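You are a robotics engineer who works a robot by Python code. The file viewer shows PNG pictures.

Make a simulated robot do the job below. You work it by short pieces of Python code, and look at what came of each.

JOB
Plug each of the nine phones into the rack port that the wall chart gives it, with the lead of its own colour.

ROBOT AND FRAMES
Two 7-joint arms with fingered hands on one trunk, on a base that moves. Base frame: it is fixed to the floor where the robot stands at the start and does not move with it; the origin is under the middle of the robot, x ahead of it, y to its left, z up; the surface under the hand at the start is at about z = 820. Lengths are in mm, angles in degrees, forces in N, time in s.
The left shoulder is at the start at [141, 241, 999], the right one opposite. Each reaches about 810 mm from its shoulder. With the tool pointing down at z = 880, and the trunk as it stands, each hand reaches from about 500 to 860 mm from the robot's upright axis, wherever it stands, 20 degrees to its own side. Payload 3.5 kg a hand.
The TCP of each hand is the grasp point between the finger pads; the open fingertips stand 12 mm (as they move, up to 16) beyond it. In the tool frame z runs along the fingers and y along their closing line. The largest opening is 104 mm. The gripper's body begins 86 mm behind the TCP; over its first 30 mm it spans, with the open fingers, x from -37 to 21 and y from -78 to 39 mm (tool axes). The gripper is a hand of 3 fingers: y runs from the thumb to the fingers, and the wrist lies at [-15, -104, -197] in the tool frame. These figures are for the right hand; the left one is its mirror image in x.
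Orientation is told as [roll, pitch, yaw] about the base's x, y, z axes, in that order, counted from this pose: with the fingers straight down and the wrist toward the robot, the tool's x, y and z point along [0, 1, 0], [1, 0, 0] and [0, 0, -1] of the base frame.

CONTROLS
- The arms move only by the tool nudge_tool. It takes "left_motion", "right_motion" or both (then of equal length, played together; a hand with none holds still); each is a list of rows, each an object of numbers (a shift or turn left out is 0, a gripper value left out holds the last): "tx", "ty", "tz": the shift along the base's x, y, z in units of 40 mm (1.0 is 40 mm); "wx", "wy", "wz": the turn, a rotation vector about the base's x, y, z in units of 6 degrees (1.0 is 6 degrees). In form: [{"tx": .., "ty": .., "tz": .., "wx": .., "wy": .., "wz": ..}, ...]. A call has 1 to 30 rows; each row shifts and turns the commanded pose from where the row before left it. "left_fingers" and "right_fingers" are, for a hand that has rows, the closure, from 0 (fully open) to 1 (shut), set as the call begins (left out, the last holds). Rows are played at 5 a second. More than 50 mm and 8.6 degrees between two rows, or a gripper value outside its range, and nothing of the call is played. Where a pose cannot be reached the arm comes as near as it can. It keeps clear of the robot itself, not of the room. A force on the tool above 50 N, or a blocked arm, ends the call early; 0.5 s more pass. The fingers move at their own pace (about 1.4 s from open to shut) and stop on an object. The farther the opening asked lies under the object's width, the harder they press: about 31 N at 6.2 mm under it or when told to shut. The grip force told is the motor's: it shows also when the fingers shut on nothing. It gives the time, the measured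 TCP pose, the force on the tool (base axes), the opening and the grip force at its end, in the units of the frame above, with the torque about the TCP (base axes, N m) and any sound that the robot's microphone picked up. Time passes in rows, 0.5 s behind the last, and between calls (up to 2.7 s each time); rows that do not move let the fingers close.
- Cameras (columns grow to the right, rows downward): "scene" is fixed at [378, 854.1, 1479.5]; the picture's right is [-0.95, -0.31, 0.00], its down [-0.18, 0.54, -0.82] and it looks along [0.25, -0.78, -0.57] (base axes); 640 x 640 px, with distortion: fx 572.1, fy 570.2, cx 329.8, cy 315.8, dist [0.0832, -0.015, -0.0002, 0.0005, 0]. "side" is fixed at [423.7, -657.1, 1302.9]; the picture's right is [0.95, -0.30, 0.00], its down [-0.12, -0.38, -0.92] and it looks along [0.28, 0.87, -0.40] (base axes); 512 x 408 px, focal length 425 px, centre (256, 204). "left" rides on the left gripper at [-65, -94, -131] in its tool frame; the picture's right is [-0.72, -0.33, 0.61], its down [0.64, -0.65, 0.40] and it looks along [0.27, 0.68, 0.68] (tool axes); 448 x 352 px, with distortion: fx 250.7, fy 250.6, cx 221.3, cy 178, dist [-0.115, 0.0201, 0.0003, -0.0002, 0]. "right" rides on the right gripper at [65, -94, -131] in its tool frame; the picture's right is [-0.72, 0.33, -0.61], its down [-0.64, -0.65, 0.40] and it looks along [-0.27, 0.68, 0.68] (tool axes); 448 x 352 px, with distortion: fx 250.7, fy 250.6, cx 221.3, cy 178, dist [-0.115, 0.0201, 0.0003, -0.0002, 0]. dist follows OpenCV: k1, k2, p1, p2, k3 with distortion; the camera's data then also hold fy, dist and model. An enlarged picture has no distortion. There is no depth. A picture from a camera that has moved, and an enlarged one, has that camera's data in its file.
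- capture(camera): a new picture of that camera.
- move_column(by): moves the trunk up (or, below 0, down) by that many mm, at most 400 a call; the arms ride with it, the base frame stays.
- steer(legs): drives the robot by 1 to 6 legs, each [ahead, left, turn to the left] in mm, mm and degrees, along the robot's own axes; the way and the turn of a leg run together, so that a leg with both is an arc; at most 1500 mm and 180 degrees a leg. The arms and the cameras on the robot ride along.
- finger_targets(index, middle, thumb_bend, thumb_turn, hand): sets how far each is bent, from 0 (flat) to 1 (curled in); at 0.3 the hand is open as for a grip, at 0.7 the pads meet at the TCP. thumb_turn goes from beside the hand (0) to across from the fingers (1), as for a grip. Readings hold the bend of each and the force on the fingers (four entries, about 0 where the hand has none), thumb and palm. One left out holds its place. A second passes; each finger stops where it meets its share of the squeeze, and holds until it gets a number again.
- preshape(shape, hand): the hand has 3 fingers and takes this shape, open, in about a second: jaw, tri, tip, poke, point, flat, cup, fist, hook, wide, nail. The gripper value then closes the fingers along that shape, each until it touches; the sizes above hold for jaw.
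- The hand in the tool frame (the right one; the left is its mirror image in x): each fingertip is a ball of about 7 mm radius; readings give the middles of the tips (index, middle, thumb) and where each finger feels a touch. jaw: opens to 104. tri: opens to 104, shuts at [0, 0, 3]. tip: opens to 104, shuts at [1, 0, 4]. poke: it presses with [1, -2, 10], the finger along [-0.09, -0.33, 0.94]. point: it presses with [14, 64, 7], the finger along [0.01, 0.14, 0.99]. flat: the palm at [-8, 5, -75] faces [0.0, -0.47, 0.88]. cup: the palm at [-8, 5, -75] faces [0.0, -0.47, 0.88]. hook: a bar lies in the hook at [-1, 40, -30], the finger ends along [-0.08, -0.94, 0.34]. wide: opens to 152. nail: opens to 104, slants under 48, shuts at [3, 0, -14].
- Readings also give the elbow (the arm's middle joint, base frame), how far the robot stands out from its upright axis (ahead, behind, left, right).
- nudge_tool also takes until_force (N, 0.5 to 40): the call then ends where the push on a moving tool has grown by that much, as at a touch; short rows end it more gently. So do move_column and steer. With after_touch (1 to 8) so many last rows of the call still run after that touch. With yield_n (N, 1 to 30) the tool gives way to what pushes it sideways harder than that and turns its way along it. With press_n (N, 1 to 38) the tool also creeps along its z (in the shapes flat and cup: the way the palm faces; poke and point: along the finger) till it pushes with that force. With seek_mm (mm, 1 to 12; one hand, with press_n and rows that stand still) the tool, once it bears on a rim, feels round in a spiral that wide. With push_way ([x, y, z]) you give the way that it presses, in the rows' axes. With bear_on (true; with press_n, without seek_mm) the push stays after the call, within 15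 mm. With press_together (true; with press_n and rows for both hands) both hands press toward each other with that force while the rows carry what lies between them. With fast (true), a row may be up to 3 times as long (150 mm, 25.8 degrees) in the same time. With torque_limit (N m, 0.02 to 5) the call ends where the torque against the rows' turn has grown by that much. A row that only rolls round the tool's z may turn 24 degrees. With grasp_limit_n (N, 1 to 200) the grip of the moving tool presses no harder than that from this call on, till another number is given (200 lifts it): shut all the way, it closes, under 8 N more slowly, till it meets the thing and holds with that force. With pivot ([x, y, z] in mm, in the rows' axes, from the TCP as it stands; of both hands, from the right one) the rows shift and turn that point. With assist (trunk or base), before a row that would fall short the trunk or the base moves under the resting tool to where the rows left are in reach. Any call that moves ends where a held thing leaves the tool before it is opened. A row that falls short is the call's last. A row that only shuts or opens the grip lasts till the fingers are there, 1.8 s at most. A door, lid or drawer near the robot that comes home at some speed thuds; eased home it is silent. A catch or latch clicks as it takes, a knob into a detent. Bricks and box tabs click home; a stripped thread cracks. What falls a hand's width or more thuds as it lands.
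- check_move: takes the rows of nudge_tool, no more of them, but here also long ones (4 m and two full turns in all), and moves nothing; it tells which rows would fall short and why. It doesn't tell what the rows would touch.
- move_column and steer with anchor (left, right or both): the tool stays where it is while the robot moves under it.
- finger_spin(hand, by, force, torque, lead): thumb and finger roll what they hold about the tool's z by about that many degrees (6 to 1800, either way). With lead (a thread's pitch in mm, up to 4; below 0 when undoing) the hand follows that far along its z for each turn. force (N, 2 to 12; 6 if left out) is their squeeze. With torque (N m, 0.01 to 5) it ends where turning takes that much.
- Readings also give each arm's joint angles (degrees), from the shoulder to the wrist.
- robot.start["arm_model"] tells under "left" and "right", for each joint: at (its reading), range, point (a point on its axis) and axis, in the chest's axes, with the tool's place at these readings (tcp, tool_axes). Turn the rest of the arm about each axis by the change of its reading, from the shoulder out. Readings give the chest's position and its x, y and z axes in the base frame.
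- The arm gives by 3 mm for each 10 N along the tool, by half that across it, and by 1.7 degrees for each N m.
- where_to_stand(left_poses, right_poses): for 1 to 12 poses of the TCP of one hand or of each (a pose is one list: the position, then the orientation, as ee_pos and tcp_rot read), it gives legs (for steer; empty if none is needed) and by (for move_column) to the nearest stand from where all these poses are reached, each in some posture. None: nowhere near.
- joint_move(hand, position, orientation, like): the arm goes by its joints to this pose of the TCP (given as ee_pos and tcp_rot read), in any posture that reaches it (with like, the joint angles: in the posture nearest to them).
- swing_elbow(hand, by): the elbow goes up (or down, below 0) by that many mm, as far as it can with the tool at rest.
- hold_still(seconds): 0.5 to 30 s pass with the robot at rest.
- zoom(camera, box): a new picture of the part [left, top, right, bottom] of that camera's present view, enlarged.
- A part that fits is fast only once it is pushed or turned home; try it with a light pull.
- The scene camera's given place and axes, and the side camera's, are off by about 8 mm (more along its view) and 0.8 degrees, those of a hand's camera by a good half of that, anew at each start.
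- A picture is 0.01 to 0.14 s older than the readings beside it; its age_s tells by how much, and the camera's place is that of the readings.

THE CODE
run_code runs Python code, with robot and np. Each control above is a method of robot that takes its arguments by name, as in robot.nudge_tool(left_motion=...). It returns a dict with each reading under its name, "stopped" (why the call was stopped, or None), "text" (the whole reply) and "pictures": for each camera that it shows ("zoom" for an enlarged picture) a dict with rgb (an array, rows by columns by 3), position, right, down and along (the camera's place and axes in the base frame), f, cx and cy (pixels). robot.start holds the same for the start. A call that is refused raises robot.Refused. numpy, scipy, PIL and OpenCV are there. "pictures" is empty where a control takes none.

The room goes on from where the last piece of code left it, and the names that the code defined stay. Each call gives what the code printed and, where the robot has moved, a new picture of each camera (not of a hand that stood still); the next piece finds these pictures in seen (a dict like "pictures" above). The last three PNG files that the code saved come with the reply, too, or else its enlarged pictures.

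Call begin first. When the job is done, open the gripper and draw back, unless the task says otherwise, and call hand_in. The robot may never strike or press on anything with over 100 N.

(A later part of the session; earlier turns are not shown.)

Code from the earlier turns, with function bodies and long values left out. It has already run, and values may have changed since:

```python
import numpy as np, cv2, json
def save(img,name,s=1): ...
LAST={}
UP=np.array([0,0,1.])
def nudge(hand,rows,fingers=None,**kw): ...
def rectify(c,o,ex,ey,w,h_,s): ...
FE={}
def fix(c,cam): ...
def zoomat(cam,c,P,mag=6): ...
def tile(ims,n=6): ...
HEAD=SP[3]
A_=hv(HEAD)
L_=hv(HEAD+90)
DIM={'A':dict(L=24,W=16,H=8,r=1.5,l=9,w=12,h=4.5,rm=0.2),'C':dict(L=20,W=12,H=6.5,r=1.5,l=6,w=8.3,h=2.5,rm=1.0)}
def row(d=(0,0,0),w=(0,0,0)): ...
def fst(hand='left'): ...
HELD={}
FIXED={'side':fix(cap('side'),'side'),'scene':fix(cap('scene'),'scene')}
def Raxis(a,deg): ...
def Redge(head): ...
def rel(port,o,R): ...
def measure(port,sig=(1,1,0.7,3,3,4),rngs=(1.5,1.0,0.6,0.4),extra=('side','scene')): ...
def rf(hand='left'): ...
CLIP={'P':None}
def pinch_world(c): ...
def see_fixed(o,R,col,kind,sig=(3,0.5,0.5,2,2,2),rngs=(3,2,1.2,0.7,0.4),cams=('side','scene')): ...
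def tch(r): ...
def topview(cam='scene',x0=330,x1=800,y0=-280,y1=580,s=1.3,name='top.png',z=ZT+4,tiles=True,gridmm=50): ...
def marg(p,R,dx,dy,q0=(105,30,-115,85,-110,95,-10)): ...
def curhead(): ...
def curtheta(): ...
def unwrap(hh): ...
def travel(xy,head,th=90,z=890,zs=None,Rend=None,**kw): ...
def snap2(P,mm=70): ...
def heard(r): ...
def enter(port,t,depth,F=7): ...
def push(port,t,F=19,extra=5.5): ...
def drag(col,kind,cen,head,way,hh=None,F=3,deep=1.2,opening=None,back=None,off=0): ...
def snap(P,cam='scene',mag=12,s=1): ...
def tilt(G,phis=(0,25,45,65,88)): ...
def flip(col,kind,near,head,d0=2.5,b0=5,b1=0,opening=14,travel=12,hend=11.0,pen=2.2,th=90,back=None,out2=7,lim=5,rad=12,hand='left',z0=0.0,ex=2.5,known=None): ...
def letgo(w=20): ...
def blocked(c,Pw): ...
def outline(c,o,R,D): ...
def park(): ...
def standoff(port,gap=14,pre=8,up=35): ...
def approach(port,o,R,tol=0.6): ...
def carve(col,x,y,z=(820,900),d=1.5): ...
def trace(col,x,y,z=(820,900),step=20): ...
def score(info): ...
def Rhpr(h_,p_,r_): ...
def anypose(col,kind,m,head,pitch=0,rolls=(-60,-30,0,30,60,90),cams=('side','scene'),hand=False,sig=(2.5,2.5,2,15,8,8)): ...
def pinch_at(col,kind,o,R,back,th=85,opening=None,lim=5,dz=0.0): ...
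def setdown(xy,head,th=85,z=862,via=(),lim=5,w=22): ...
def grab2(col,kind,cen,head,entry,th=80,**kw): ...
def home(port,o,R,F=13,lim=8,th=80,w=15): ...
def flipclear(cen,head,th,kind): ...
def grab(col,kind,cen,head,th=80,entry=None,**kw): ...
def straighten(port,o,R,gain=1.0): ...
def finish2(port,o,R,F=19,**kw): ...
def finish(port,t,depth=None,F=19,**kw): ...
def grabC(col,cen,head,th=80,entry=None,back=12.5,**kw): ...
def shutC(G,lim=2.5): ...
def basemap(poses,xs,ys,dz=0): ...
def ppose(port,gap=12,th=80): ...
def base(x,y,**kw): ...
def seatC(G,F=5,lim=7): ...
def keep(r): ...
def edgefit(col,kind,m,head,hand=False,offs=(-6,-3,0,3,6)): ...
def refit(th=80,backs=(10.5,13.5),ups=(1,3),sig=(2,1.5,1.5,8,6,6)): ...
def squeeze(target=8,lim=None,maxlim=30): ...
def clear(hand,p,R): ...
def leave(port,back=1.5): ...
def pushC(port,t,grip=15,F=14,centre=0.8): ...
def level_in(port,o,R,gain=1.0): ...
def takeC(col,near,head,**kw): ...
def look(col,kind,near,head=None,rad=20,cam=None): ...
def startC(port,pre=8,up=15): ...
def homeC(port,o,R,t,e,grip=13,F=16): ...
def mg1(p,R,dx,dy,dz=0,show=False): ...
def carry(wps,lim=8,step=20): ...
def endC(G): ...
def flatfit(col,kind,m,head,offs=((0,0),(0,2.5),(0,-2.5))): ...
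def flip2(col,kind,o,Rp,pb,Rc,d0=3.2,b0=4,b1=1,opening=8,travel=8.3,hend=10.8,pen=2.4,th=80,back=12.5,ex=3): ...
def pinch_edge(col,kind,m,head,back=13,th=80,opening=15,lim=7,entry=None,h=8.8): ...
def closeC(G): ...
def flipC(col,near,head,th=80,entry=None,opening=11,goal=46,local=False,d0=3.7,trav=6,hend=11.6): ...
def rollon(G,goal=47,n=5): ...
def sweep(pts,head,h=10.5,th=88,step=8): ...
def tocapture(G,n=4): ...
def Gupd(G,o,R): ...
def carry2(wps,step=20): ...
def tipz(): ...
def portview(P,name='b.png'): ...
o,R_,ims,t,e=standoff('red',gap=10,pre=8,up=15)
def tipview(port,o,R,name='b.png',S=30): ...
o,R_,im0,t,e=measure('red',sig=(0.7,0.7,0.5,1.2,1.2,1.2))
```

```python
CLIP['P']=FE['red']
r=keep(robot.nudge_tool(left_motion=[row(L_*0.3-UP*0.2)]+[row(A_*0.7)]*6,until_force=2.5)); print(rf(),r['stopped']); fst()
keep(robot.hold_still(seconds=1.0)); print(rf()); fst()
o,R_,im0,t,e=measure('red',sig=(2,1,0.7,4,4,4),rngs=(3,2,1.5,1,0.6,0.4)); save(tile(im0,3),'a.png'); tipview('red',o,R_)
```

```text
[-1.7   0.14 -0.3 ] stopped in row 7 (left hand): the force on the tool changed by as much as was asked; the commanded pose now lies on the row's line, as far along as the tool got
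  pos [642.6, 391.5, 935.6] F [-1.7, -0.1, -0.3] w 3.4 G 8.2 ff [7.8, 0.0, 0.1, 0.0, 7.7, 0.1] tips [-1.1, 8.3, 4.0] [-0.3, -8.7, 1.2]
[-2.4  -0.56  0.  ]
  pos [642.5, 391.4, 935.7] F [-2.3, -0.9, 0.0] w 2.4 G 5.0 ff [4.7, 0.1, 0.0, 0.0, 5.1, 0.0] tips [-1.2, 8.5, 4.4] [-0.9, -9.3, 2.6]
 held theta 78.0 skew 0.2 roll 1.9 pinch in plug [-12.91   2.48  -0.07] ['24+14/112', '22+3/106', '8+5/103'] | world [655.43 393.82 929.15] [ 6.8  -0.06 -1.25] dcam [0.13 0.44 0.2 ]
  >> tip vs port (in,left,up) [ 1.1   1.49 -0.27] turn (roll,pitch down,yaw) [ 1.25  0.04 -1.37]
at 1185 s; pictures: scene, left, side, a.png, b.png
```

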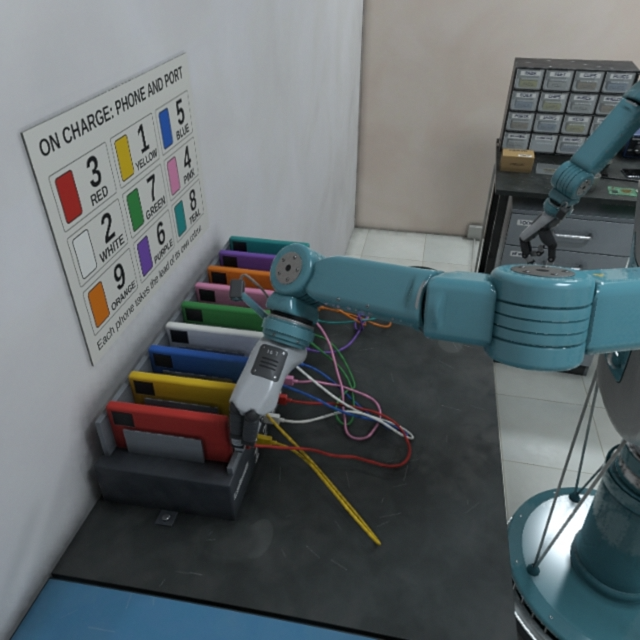

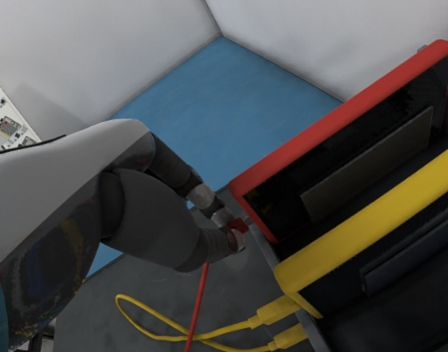

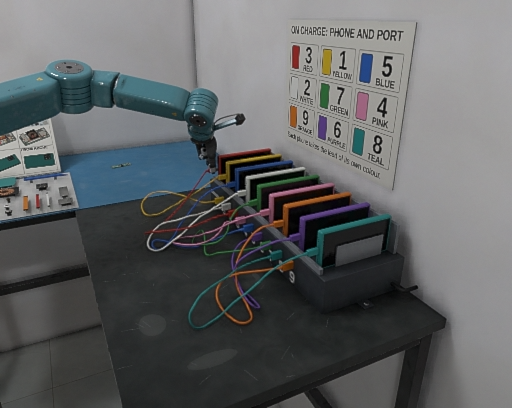

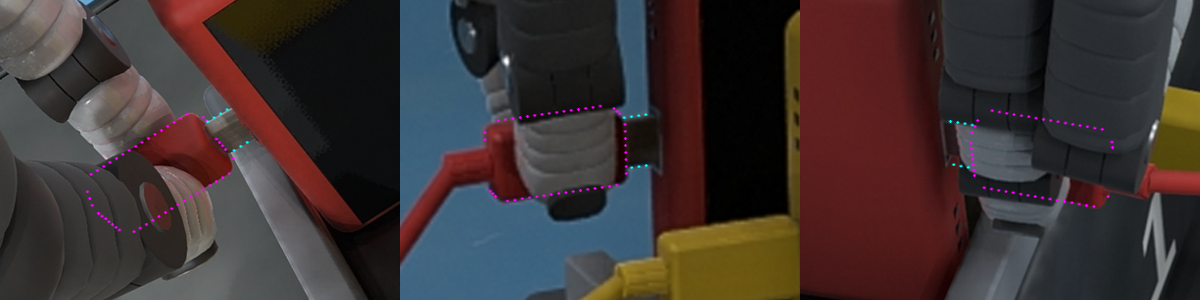

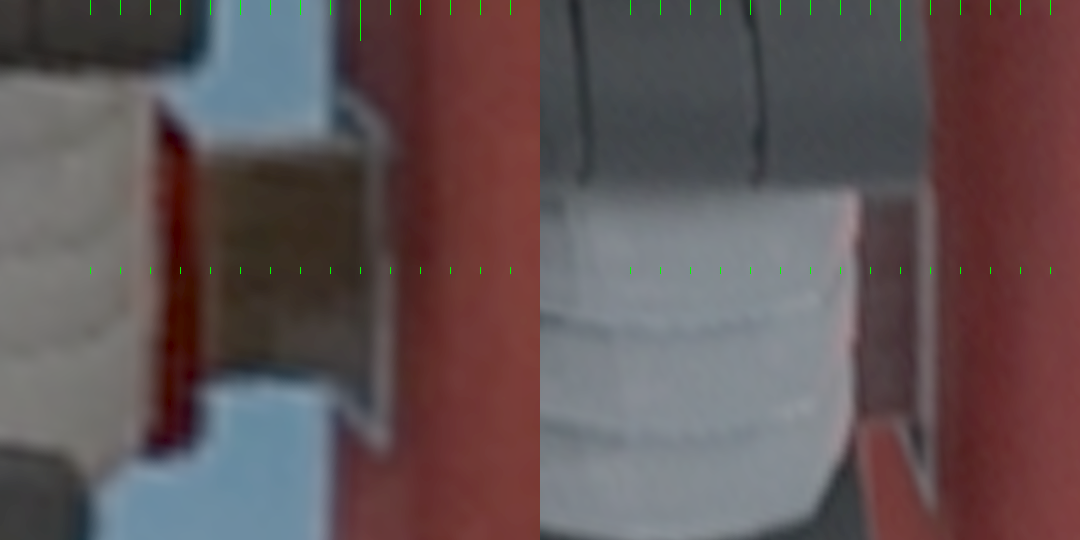

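```python
for k in range(5):
    r=keep(robot.nudge_tool(left_motion=[row(A_*0.4),row(A_*0.4),{},{}])); f=rf(); print(k,f,heard(r)); fst()
    tp=LAST['left_fingertips']
    if -f[0]>6.5 or abs(tp[0][0]-tp[2][0])>4.5: break
o,R_,im0,t,e=measure('red',sig=(2,1,0.7,4,4,4),rngs=(3,2,1.5,1,0.6,0.4)); save(tile(im0,3),'a.png'); tipview('red',o,R_)
```

```text
0 [-2.08 -0.41  0.9 ] []
  pos [642.7, 391.9, 935.8] F [-2.0, -0.7, 0.9] w 2.1 G 11.3 ff [8.4, 0.1, 0.0, 0.1, 8.7, 0.2] tips [-1.6, 8.8, 4.3] [-0.9, -9.3, 2.6]
1 [-3.54  0.   -0.6 ] []
  pos [642.9, 391.8, 935.9] F [-3.5, -0.5, -0.6] w 2.0 G 11.0 ff [9.9, 0.0, 0.1, 0.0, 9.9, 0.1] tips [-1.6, 8.8, 4.3] [-0.9, -9.3, 2.6]
2 [-4.58  1.16  1.2 ] []
  pos [644.6, 392.2, 936.1] F [-4.7, 0.5, 1.2] w 2.0 G 11.1 ff [9.7, 0.0, 0.1, 0.1, 9.7, 0.0] tips [-1.6, 8.8, 4.3] [-0.9, -9.3, 2.6]
3 [-4.77 -0.12  0.8 ] []
  pos [644.3, 394.0, 936.5] F [-4.7, -0.8, 0.8] w 1.8 G 11.2 ff [9.7, 0.0, 0.0, 0.0, 10.0, 0.0] tips [-1.6, 8.8, 4.3] [1.1, -9.3, 2.6]
4 [-6.11  1.08  0.6 ] []
  pos [644.7, 393.8, 936.6] F [-6.2, 0.2, 0.6] w 1.8 G 10.8 ff [9.7, 0.0, 0.1, 0.1, 10.0, 0.0] tips [-1.6, 8.8, 4.3] [0.0, -8.1, 1.9]
 held theta 76.6 skew -1.6 roll 3.9 pinch in plug [-11.53   3.29   0.52] ['17+7/105', '20+6/104', '10+0/100'] | world [656.22 394.43 929.26] [ 5.29 -1.62  0.76] dcam [-0.86  0.53 -0.37]
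  >> tip vs port (in,left,up) [ 1.96  1.81 -0.34] turn (roll,pitch down,yaw) [-0.72  1.64 -2.87]
at 1190 s; pictures: scene, side, a.png, b.png
```

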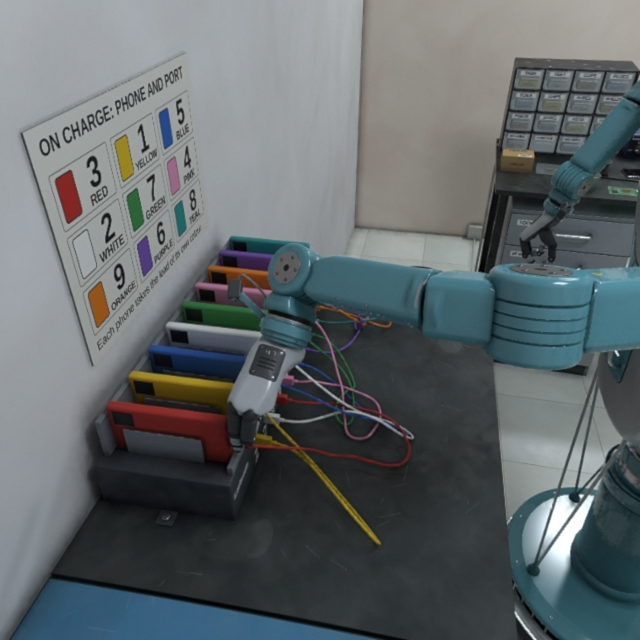

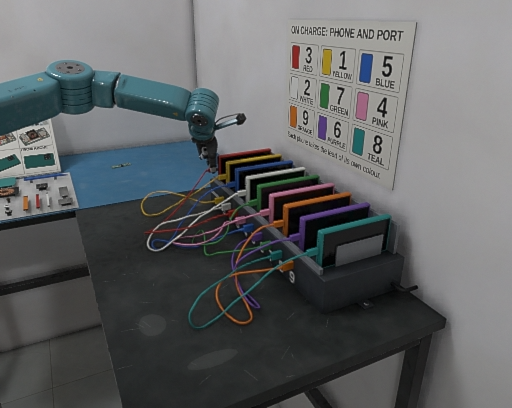

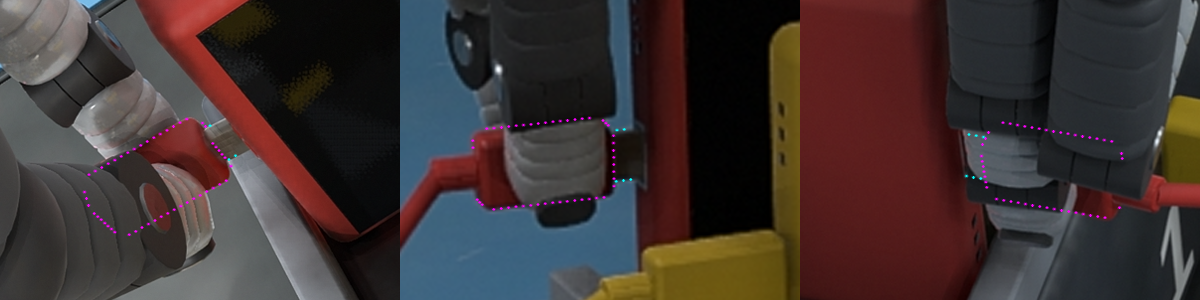

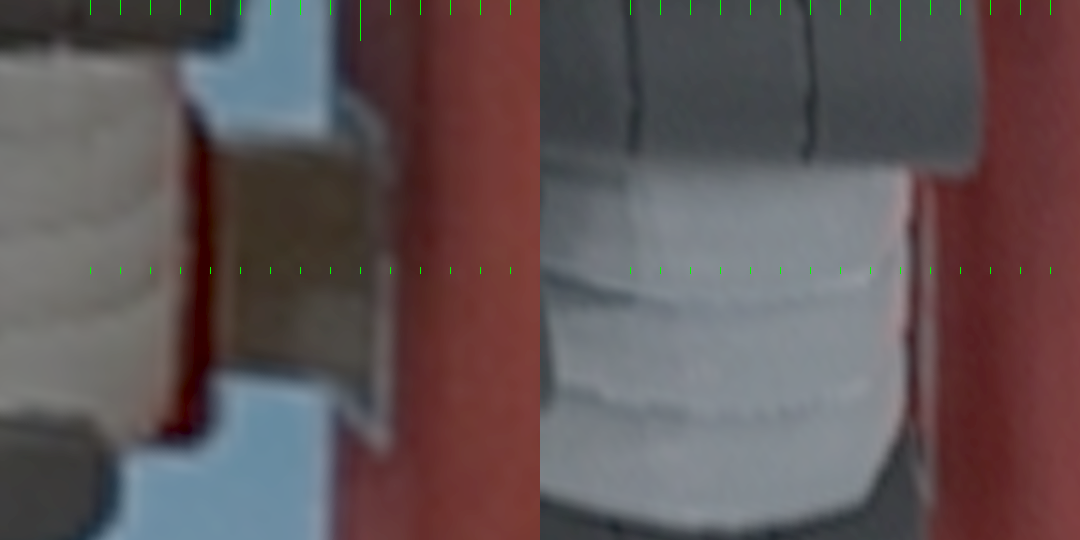

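```python
keep(robot.nudge_tool(left_motion=[row(-L_*0.6-UP*0.2),row(-L_*0.6-UP*0.2),{}])); print(rf()); fst()
fp=-rf()[0]
for k in range(4):
    r=keep(robot.nudge_tool(left_motion=[row(A_*0.4),row(A_*0.4),{}])); f=rf(); print(k,f,heard(r)); fst()
    tp=LAST['left_fingertips']
    if -f[0]>8.5 or abs(tp[0][0]-tp[2][0])>4.5: break
o,R_,im0,t,e=measure('red',sig=(2,1,0.7,4,4,4),rngs=(3,2,1.5,1,0.6,0.4)); save(tile(im0,3),'a.png'); tipview('red',o,R_)
```

```text
[-6.66  0.75  1.2 ]
  pos [644.9, 391.5, 935.9] F [-6.7, -0.2, 1.2] w 1.7 G 10.9 ff [10.4, 0.1, 0.0, 0.0, 9.8, 0.1] tips [-1.5, 8.3, 5.2] [0.0, -8.1, 1.9]
0 [-8.29  2.1   0.3 ] []
  pos [645.1, 391.3, 936.3] F [-8.5, 0.9, 0.3] w 2.3 G 11.0 ff [11.1, 0.0, 0.0, 0.0, 10.1, 0.1] tips [-1.8, 8.5, 3.7] [-1.9, -8.1, 2.4]
1 [-8.63  1.84  1.  ] []
  pos [645.2, 391.7, 935.9] F [-8.8, 0.6, 1.0] w 2.4 G 11.1 ff [10.8, 0.1, 0.0, 0.0, 10.3, 0.0] tips [-1.8, 8.5, 3.7] [-0.5, -9.1, 2.2]
 held theta 77.1 skew -1.8 roll 3.2 pinch in plug [-11.8    2.33   0.28] ['19+6/105', '18+3/101', '11+0/97'] | world [657.36 393.71 929.51] [ 5.05 -1.24  0.  ] dcam [ 0.54 -0.27  0.37]
  >> tip vs port (in,left,up) [ 2.99  0.91 -0.05] turn (roll,pitch down,yaw) [ 0.03  1.24 -3.12]
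at 1192 s; pictures: scene, side, a.png, b.png
```

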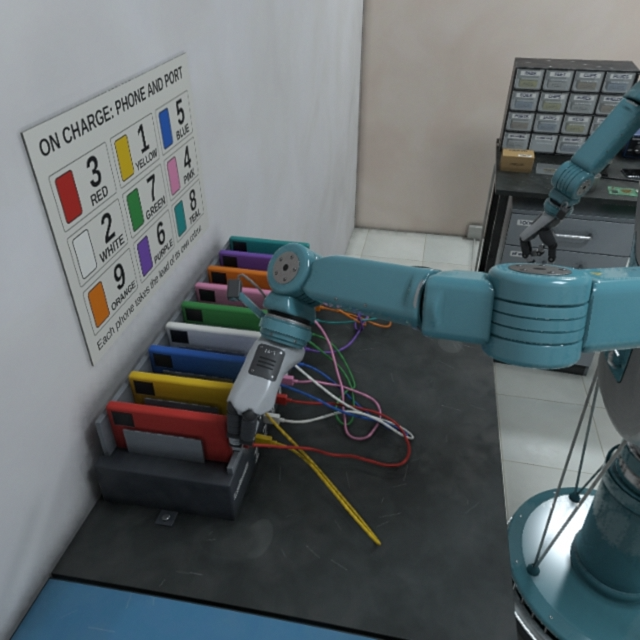

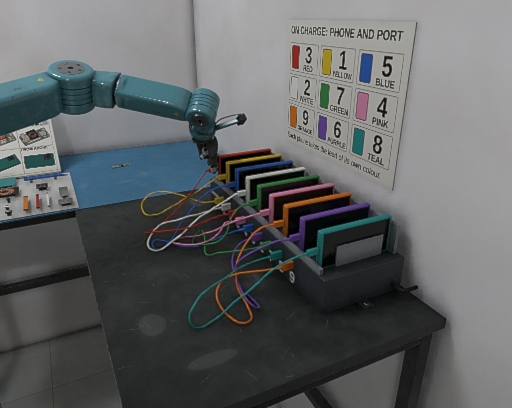

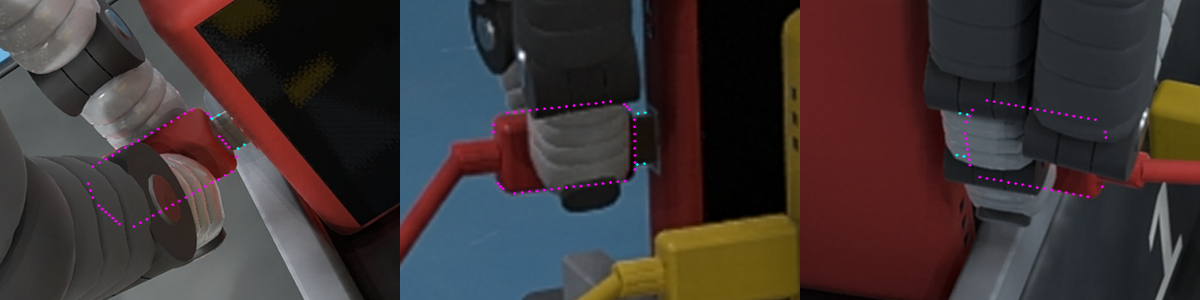

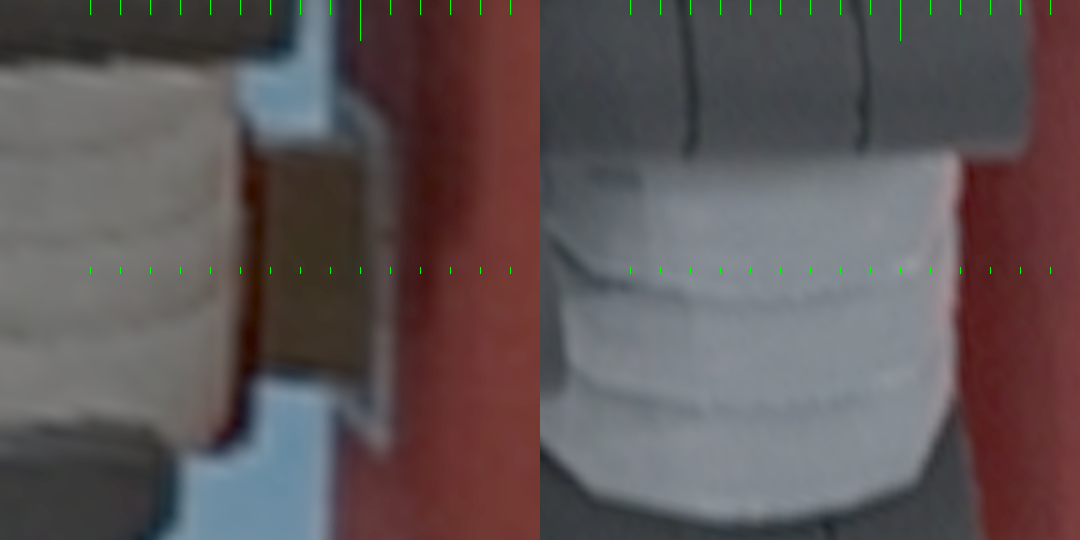

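```python
for k in range(3):
    r=keep(robot.nudge_tool(left_motion=[row(A_*0.35),row(A_*0.35),{}])); f=rf(); print(k,f,heard(r)); fst()
    tp=LAST['left_fingertips']
    if -f[0]>10 or abs(tp[0][0]-tp[2][0])>4.5: break
o,R_,im0,t,e=measure('red',sig=(2,1,0.7,4,4,4),rngs=(3,2,1.5,1,0.6,0.4)); save(tile(im0,3),'a.png'); tipview('red',o,R_)
```

```text
0 [-10.69   1.53   0.6 ] []
  pos [645.3, 392.9, 935.2] F [-10.8, 0.0, 0.6] w 2.4 G 11.0 ff [10.7, 0.0, 0.0, 0.2, 10.4, 0.1] tips [-1.8, 8.5, 3.7] [0.7, -8.6, 1.9]
 held theta 77.2 skew -1.7 roll 2.8 pinch in plug [-11.79   1.8    0.04] ['19+5/103', '15+3/99', '11+0/95'] | world [657.78 393.72 929.41] [ 5.24 -1.11 -0.22] dcam [ 0.1  -0.45  0.14]
  >> tip vs port (in,left,up) [ 3.41  0.88 -0.13] turn (roll,pitch down,yaw) [ 0.25  1.11 -2.93]
at 1193 s; pictures: scene, side, a.png, b.png
```

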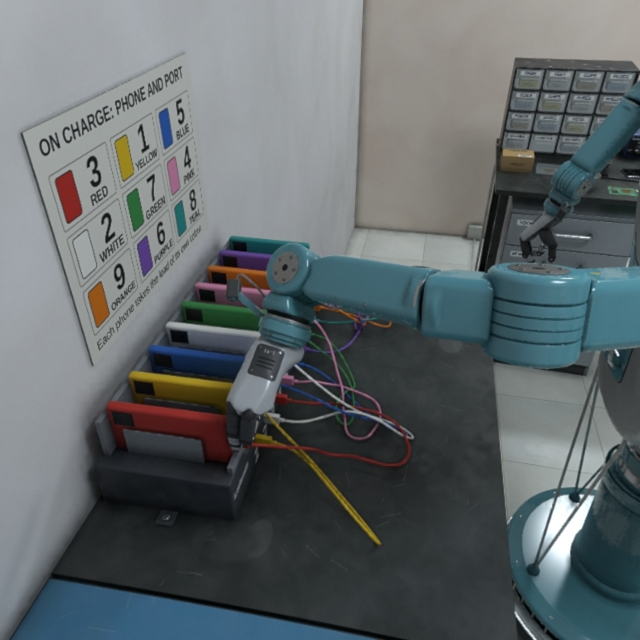

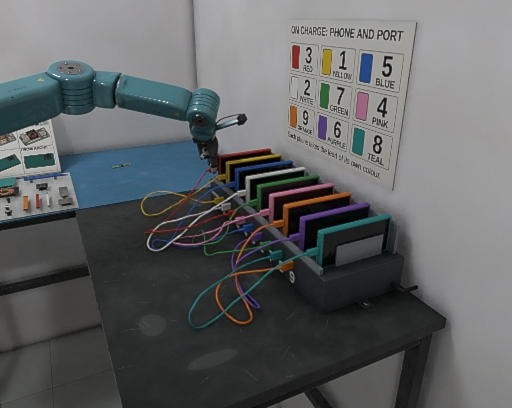

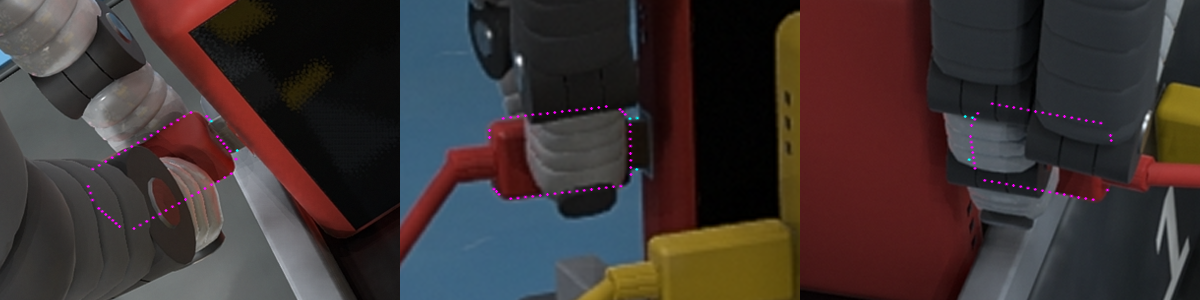

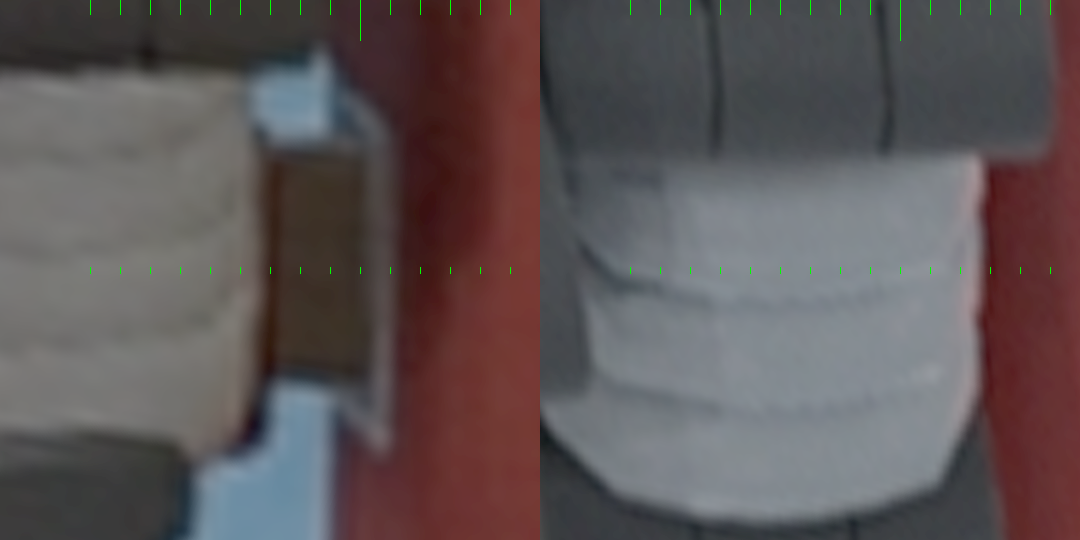

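```python
finish2('red',FE['red']+A_*(t[0]-6.5),Redge(HEAD),F=16)
```

```text
fixed ['38+4/100', '40+3/96'] released [3.24 0.24 0.03] [ 0.3   0.01 -0.42]
  [sound] ['heard: snap']
 home: f0 1.3 F [-10.59   1.52   1.2 ]  ['heard: snap']
 fixed ['42+0/70', '31+0/66'] pushed [ 8.47 -0.13 -0.05] [ 2.46 -0.04 -0.61]
 fixed ['55+0/72', '55+0/68'] left alone [ 6.95 -0.13  0.09] [ 1.32 -0.32 -1.87]
at 1204 s; pictures: scene, left, side, a.png
```

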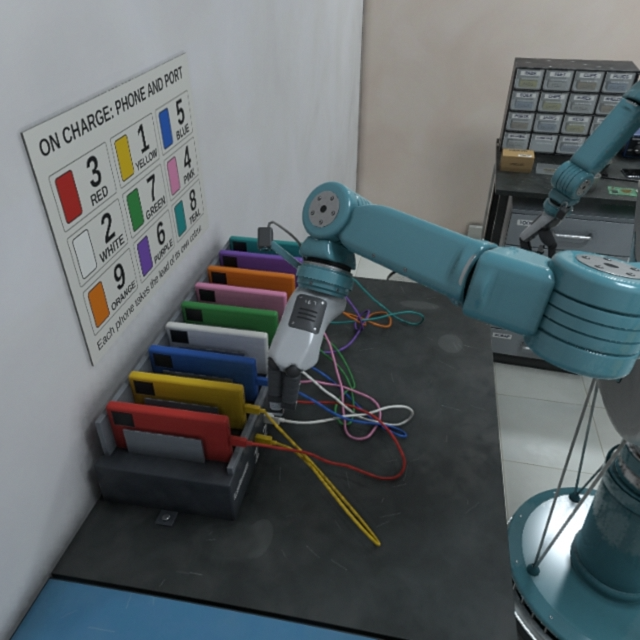

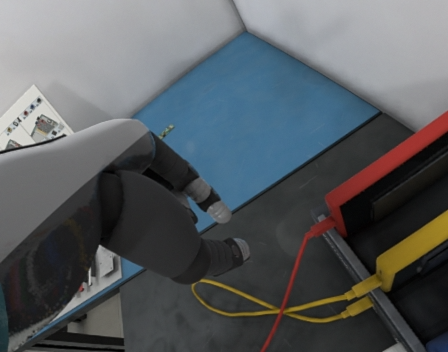

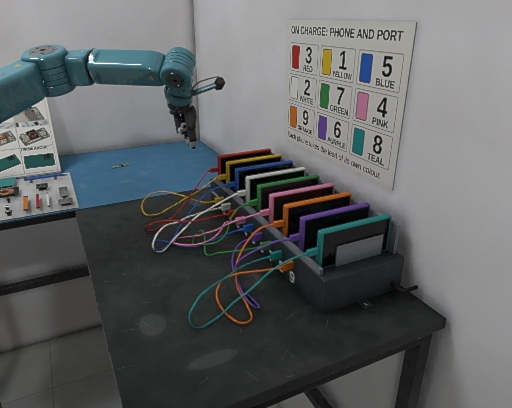

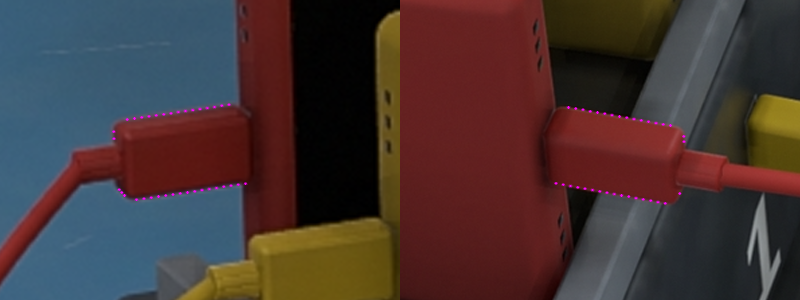

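```python
park()
print(list(FE.keys()))
CH=dict(red=3,yellow=1,blue=5,white=2,green=7,pink=4,orange=9,purple=6,teal=8)
imsC=[];imsA=[]
for col in CH:
    HELD['col']=col;HELD['kind']='C';CLIP['P']=FE[col]
    o,R,im=see_fixed(FE[col].copy(),Redge(HEAD),col,'C'); print(col,'C',*rel(col,o,R)); imsC+=im
save(tile(imsC,6),'a.png')
for col,p in sorted(CH.items(),key=lambda kv:kv[1]):
    key=p if p in FE else str(p)
    HELD['col']=col;HELD['kind']='A';CLIP['P']=FE[key]
    o,R,im=see_fixed(FE[key].copy(),Redge(HEAD),col,'A'); print(col,'A',key,*rel(key,o,R)); imsA+=im
save(tile(imsA,6),'b.png'); CLIP['P']=None
```

```text
['1', '2', '3', '4', '5', '6', '7', '8', '9', 'red', 'yellow', 'blue', 'white', 'green', 'pink', 'orange', 'purple', 'teal']
 fixed ['62+0/72', '56+0/68'] red C [ 6.94 -0.1   0.2 ] [ 0.82 -0.47 -1.96]
 fixed ['37+0/78', '66+0/69'] yellow C [ 7.19 -0.68  0.3 ] [ 0.35 -0.87 -1.04]
 fixed ['36+0/78', '61+0/69'] blue C [ 7.09  0.94 -0.01] [-0.08 -1.19 -1.31]
 fixed ['37+0/78', '39+0/69'] white C [ 7.12 -0.85  0.29] [ 0.08 -1.06  0.03]
 fixed ['62+0/88', '65+0/85'] green C [ 6.84 -0.36  0.51] [-0.7  -5.23  0.64]
 fixed ['53+0/93', '70+0/79'] pink C [6.82 0.82 0.07] [ 0.43 -2.64 -3.39]
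 fixed ['57+0/93', '70+0/76'] orange C [6.91 0.84 0.07] [-0.89 -1.06 -4.69]
 fixed ['66+0/79', '68+0/71'] purple C [ 7.16 -1.01  0.1 ] [-0.94 -1.53  0.16]
 fixed ['67+0/93', '65+0/89'] teal C [ 6.92 -0.44  0.11] [-5.09 -2.18 -0.33]
 fixed ['67+0/116', '56+0/113'] yellow A 1 [ 9.9  -0.26  0.3 ] [ 0.58 -1.67 -1.96]
 fixed ['49+0/116', '49+0/113'] white A 2 [10.03 -0.05  0.16] [-0.24 -0.76  0.15]
 fixed ['62+0/115', '114+0/114'] red A 3 [ 9.91 -0.34 -0.09] [ 2.23 -0.32 -1.42]
 fixed ['80+0/115', '90+0/114'] pink A 4 [10.28 -0.22  0.26] [ 0.14 -0.23 -0.29]
 fixed ['87+0/115', '67+0/114'] blue A 5 [10.27 -0.25  0.14] [-0.17 -0.08 -0.47]
 fixed ['67+0/114', '90+0/115'] purple A 6 [ 9.94 -0.28  0.35] [ 0.93 -3.31  0.17]
 fixed ['84+0/115', '63+0/114'] green A 7 [ 9.83 -0.32  0.28] [-1.01 -2.04 -1.11]
 fixed ['88+0/114', '78+0/114'] teal A 8 [10.17 -0.21  0.17] [-0.3  -1.28 -0.95]
 fixed ['71+0/114', '114+0/115'] orange A 9 [10.22 -0.36 -0.02] [ 1.35 -0.44 -0.6 ]
at 1206 s; pictures: scene, left, side
```

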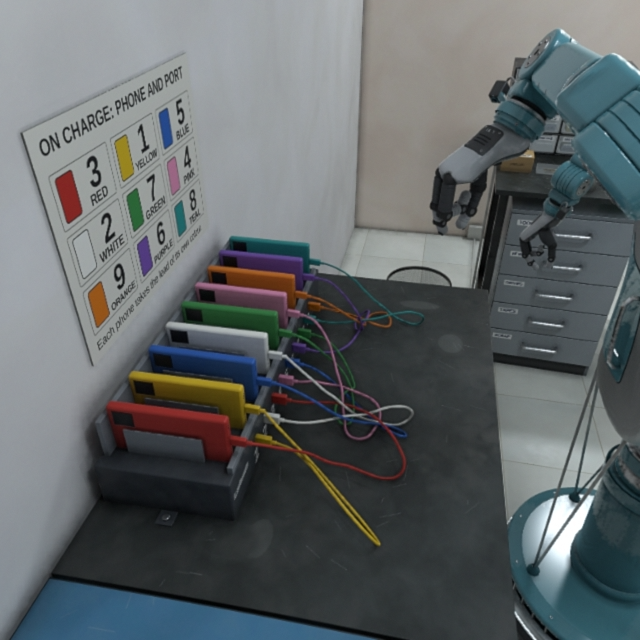

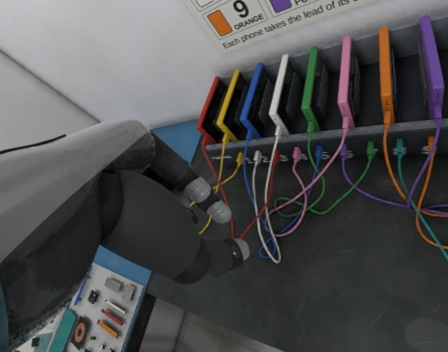

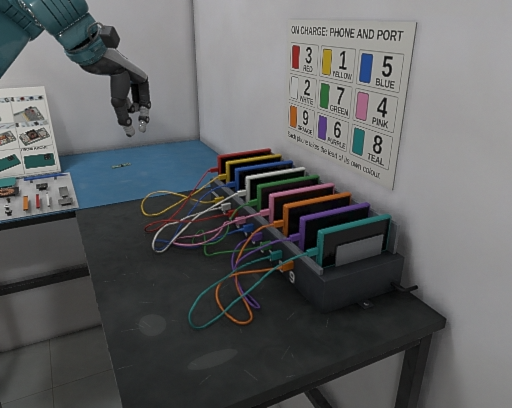

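```python
print(DIM)
def small(ims,n): 
    T=tile(ims,n); return cv2.resize(T,None,fx=0.62,fy=0.62,interpolation=cv2.INTER_AREA)
save(small(imsC,6),'a.png'); save(small(imsA,6),'b.png')
z1=robot.zoom(camera='side',box=[280,10,430,195])['pictures']['zoom']['rgb']; z2=robot.zoom(camera='left',box=[200,100,448,230])['pictures']['zoom']['rgb']
H=500; f=lambda z:cv2.resize(z,(int(z.shape[1]*H/z.shape[0]),H))
save(np.hstack([f(z1),f(z2)]),'c.png')
```

```text
{'A': {'L': 24, 'W': 16, 'H': 8, 'r': 1.5, 'l': 10, 'w': 12, 'h': 4.5, 'rm': 0.2}, 'C': {'L': 22, 'W': 12, 'H': 7, 'r': 1.5, 'l': 6.5, 'w': 8.3, 'h': 2.5, 'rm': 1.0}}
at 1206 s; pictures: a.png, b.png, c.png
```

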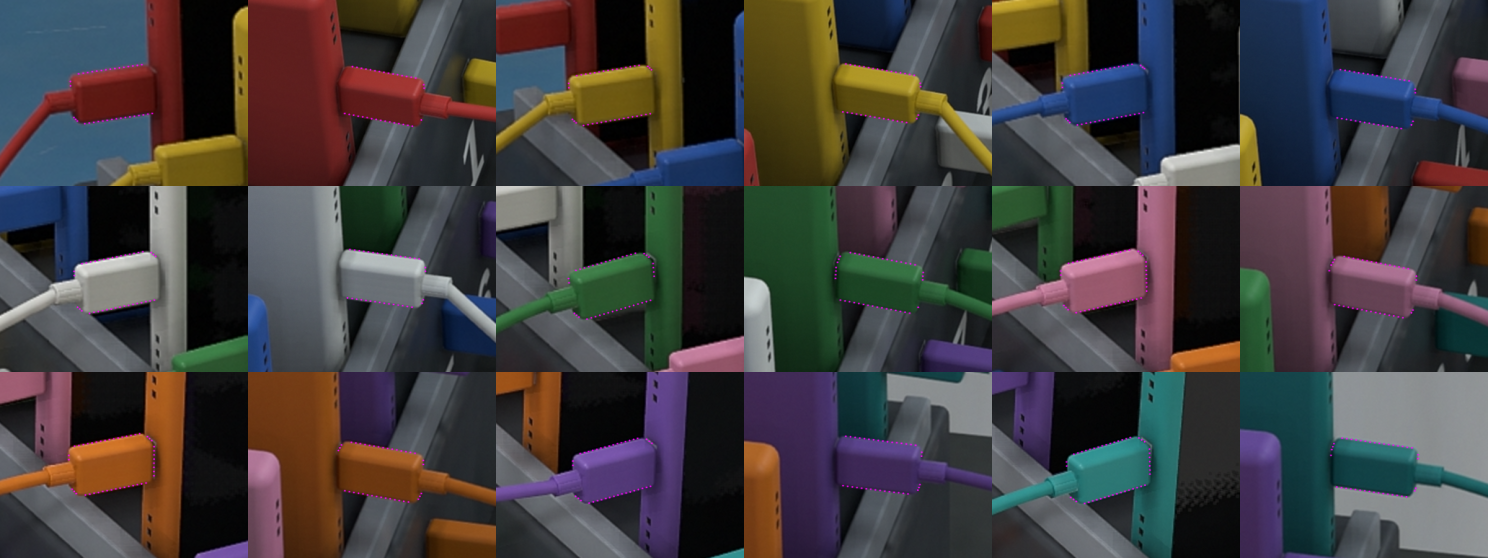

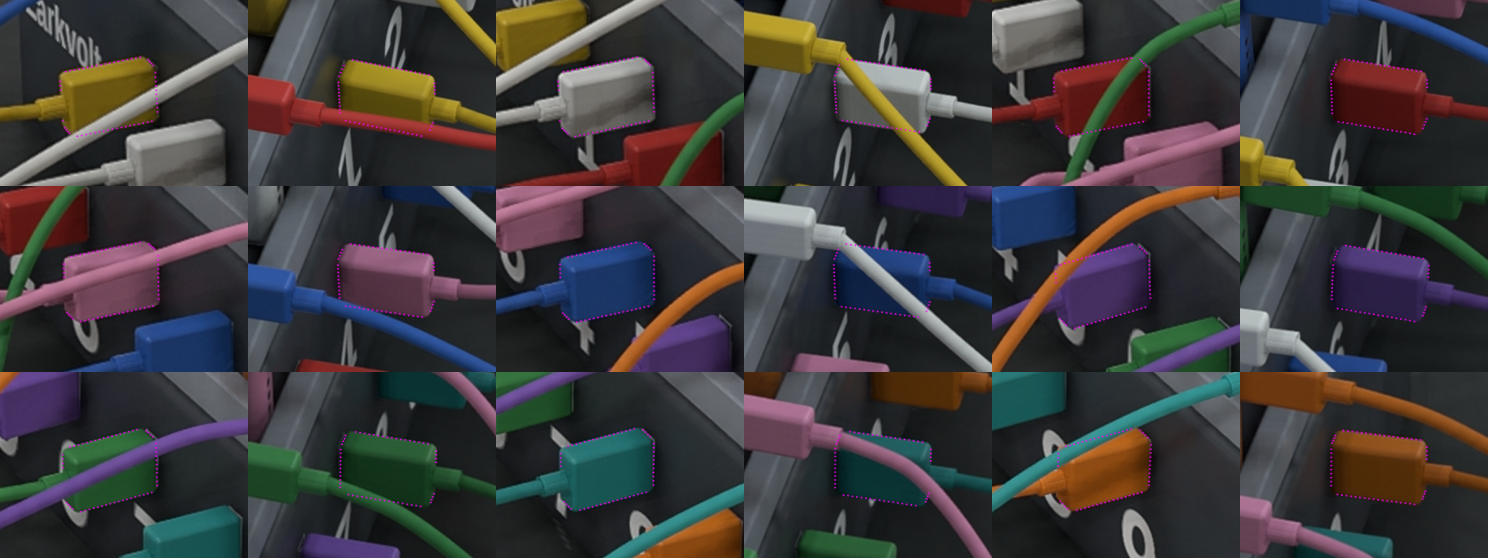

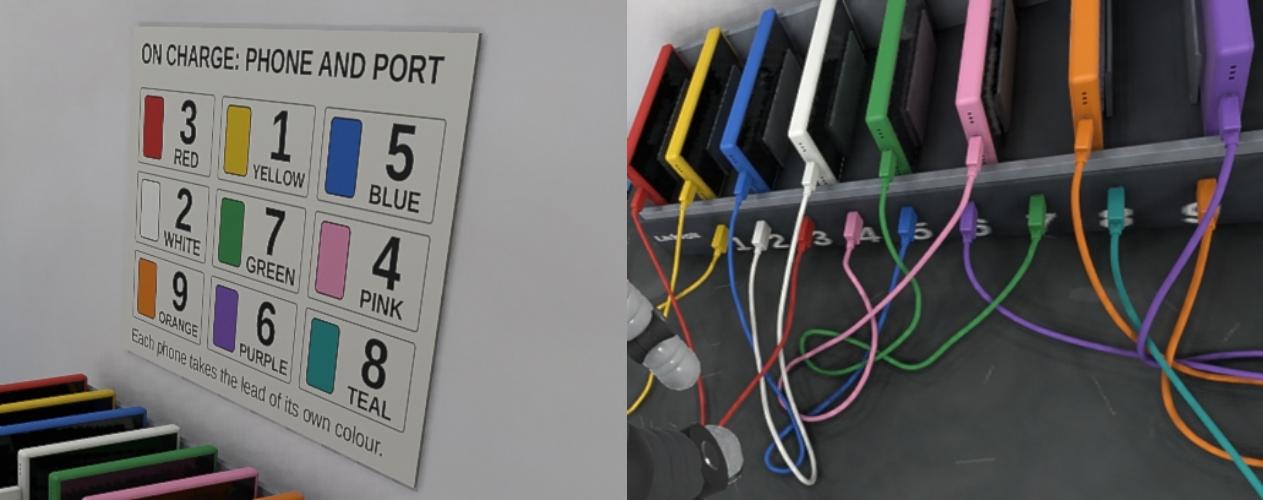

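```python
nudge('left',[{}]*3,fingers=0,grasp_limit_n=200); fst()
keep(robot.hold_still(seconds=30))
def allcheck():
    for col,p in CH.items():
        out=[]
        for key,kind in ((col,'C'),(str(p),'A')):
            HELD['col']=col;HELD['kind']=kind;CLIP['P']=FE[key]
            import io,contextlib
            with contextlib.redirect_stdout(io.StringIO()): o,R,im=see_fixed(FE[key].copy(),Redge(HEAD),col,kind)
            t,e=rel(key,o,R); out.append('%s %s depth %.2f turn %s'%(kind,key,t[0],np.round(e,1)))
        print(col,' | '.join(out))
    CLIP['P']=None
allcheck()
z1=robot.zoom(camera='scene',box=[80,220,450,590])['pictures']['zoom']['rgb']; save(z1,'a.png')
z2=robot.zoom(camera='side',box=[130,130,430,360])['pictures']['zoom']['rgb']; save(z2,'b.png')
```

```text
pos [449.8, 88.5, 1130.4] F [-0.1, 0.6, 0.0] w 94.5 G 0.1 ff [0.1, 0.0, 0.0, 0.0, 0.0, 0.0] tips [-0.3, 57.4, 3.8] [0.7, -59.1, 3.4]
red C red depth 6.93 turn [ 0.8 -0.3 -2.1] | A 3 depth 9.90 turn [ 2.3 -0.4 -1.4]
yellow C yellow depth 7.18 turn [ 0.3 -0.8 -1. ] | A 1 depth 9.89 turn [ 0.4 -1.6 -2. ]
blue C blue depth 7.07 turn [-0.1 -1.1 -1.4] | A 5 depth 10.23 turn [-0.2 -0.1 -0.2]
white C white depth 7.11 turn [ 0.1 -1.   0.2] | A 2 depth 10.02 turn [-0.2 -0.7  0.1]
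green C green depth 6.24 turn [-0.6 -5.2  0.8] | A 7 depth 9.85 turn [-1.1 -2.1 -1.1]
pink C pink depth 6.81 turn [ 0.4 -2.6 -3.5] | A 4 depth 10.27 turn [ 0.4 -0.2 -0.1]
orange C orange depth 6.88 turn [-0.8 -1.  -4.7] | A 9 depth 10.24 turn [ 1.4 -0.4 -0.6]
purple C purple depth 7.18 turn [-1.  -1.4  0.2] | A 6 depth 9.97 turn [ 1.  -3.2  0.1]
teal C teal depth 7.03 turn [-4.9 -2.2 -0.4] | A 8 depth 10.18 turn [-0.3 -1.3 -1. ]
at 1252 s; pictures: scene, left, side, a.png, b.png
```

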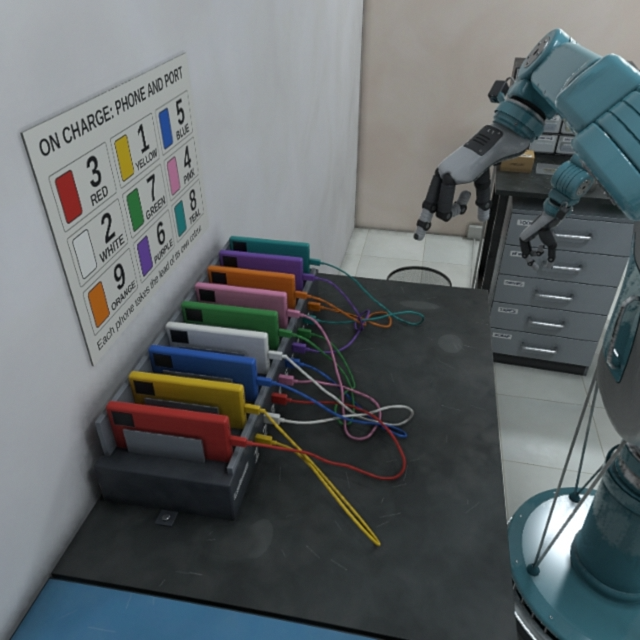

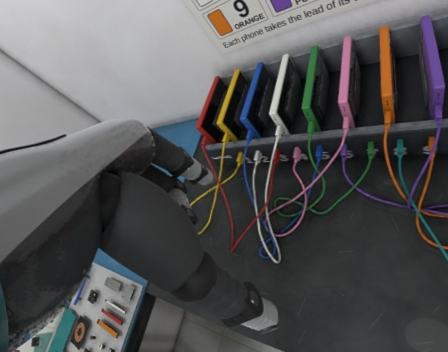

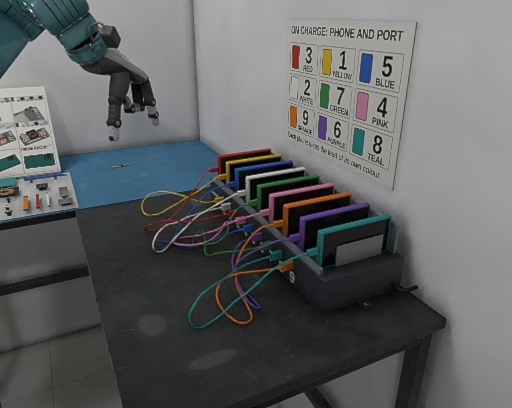

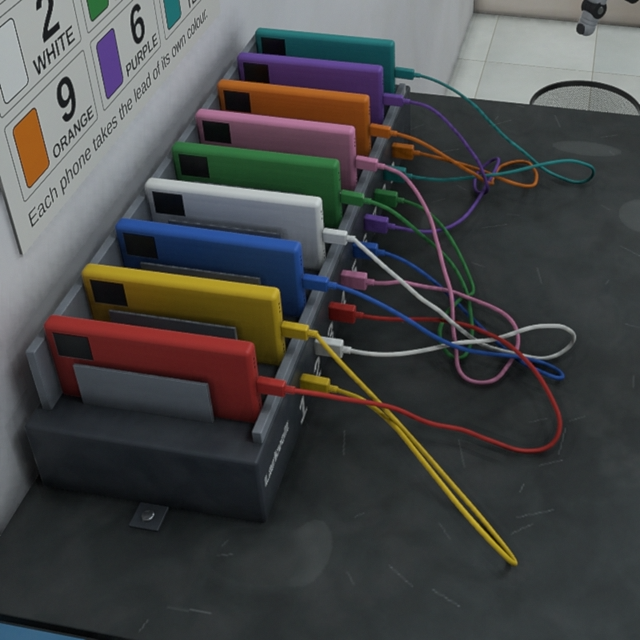

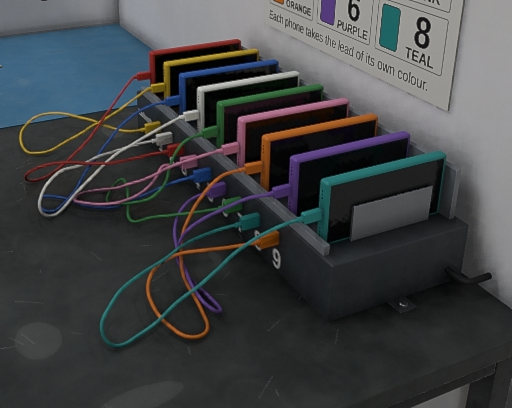

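```python
HELD['col']='green';HELD['kind']='C';CLIP['P']=FE['green']
for d in (0,0.5,1.0,0.3):
    o,R,im=see_fixed(FE['green']+A_*d,Raxis(L_,-4)@Redge(HEAD),'green','C'); print(*rel('green',o,R))
CLIP['P']=None
up=lambda z:cv2.resize(z[60:240,60:340],None,fx=2.2,fy=2.2,interpolation=cv2.INTER_CUBIC)
save(np.vstack([np.hstack([up(imsC[8]),up(imsC[9])]),np.hstack([up(im[0]),up(im[1])])]),'a.png')
tipview('green',o,R)
```

```text
fixed ['64+0/89', '66+0/86'] [ 6.8  -0.27  0.59] [-0.79 -5.55  0.77]
 fixed ['63+0/89', '63+0/87'] [ 6.78 -0.26  0.62] [-0.63 -5.53  0.88]
 fixed ['62+0/88', '66+0/85'] [ 6.81 -0.38  0.57] [-0.55 -5.4   0.56]
 fixed ['65+0/88', '68+0/85'] [ 6.84 -0.32  0.58] [-0.67 -5.47  0.77]
at 1257 s; pictures: a.png, b.png
```

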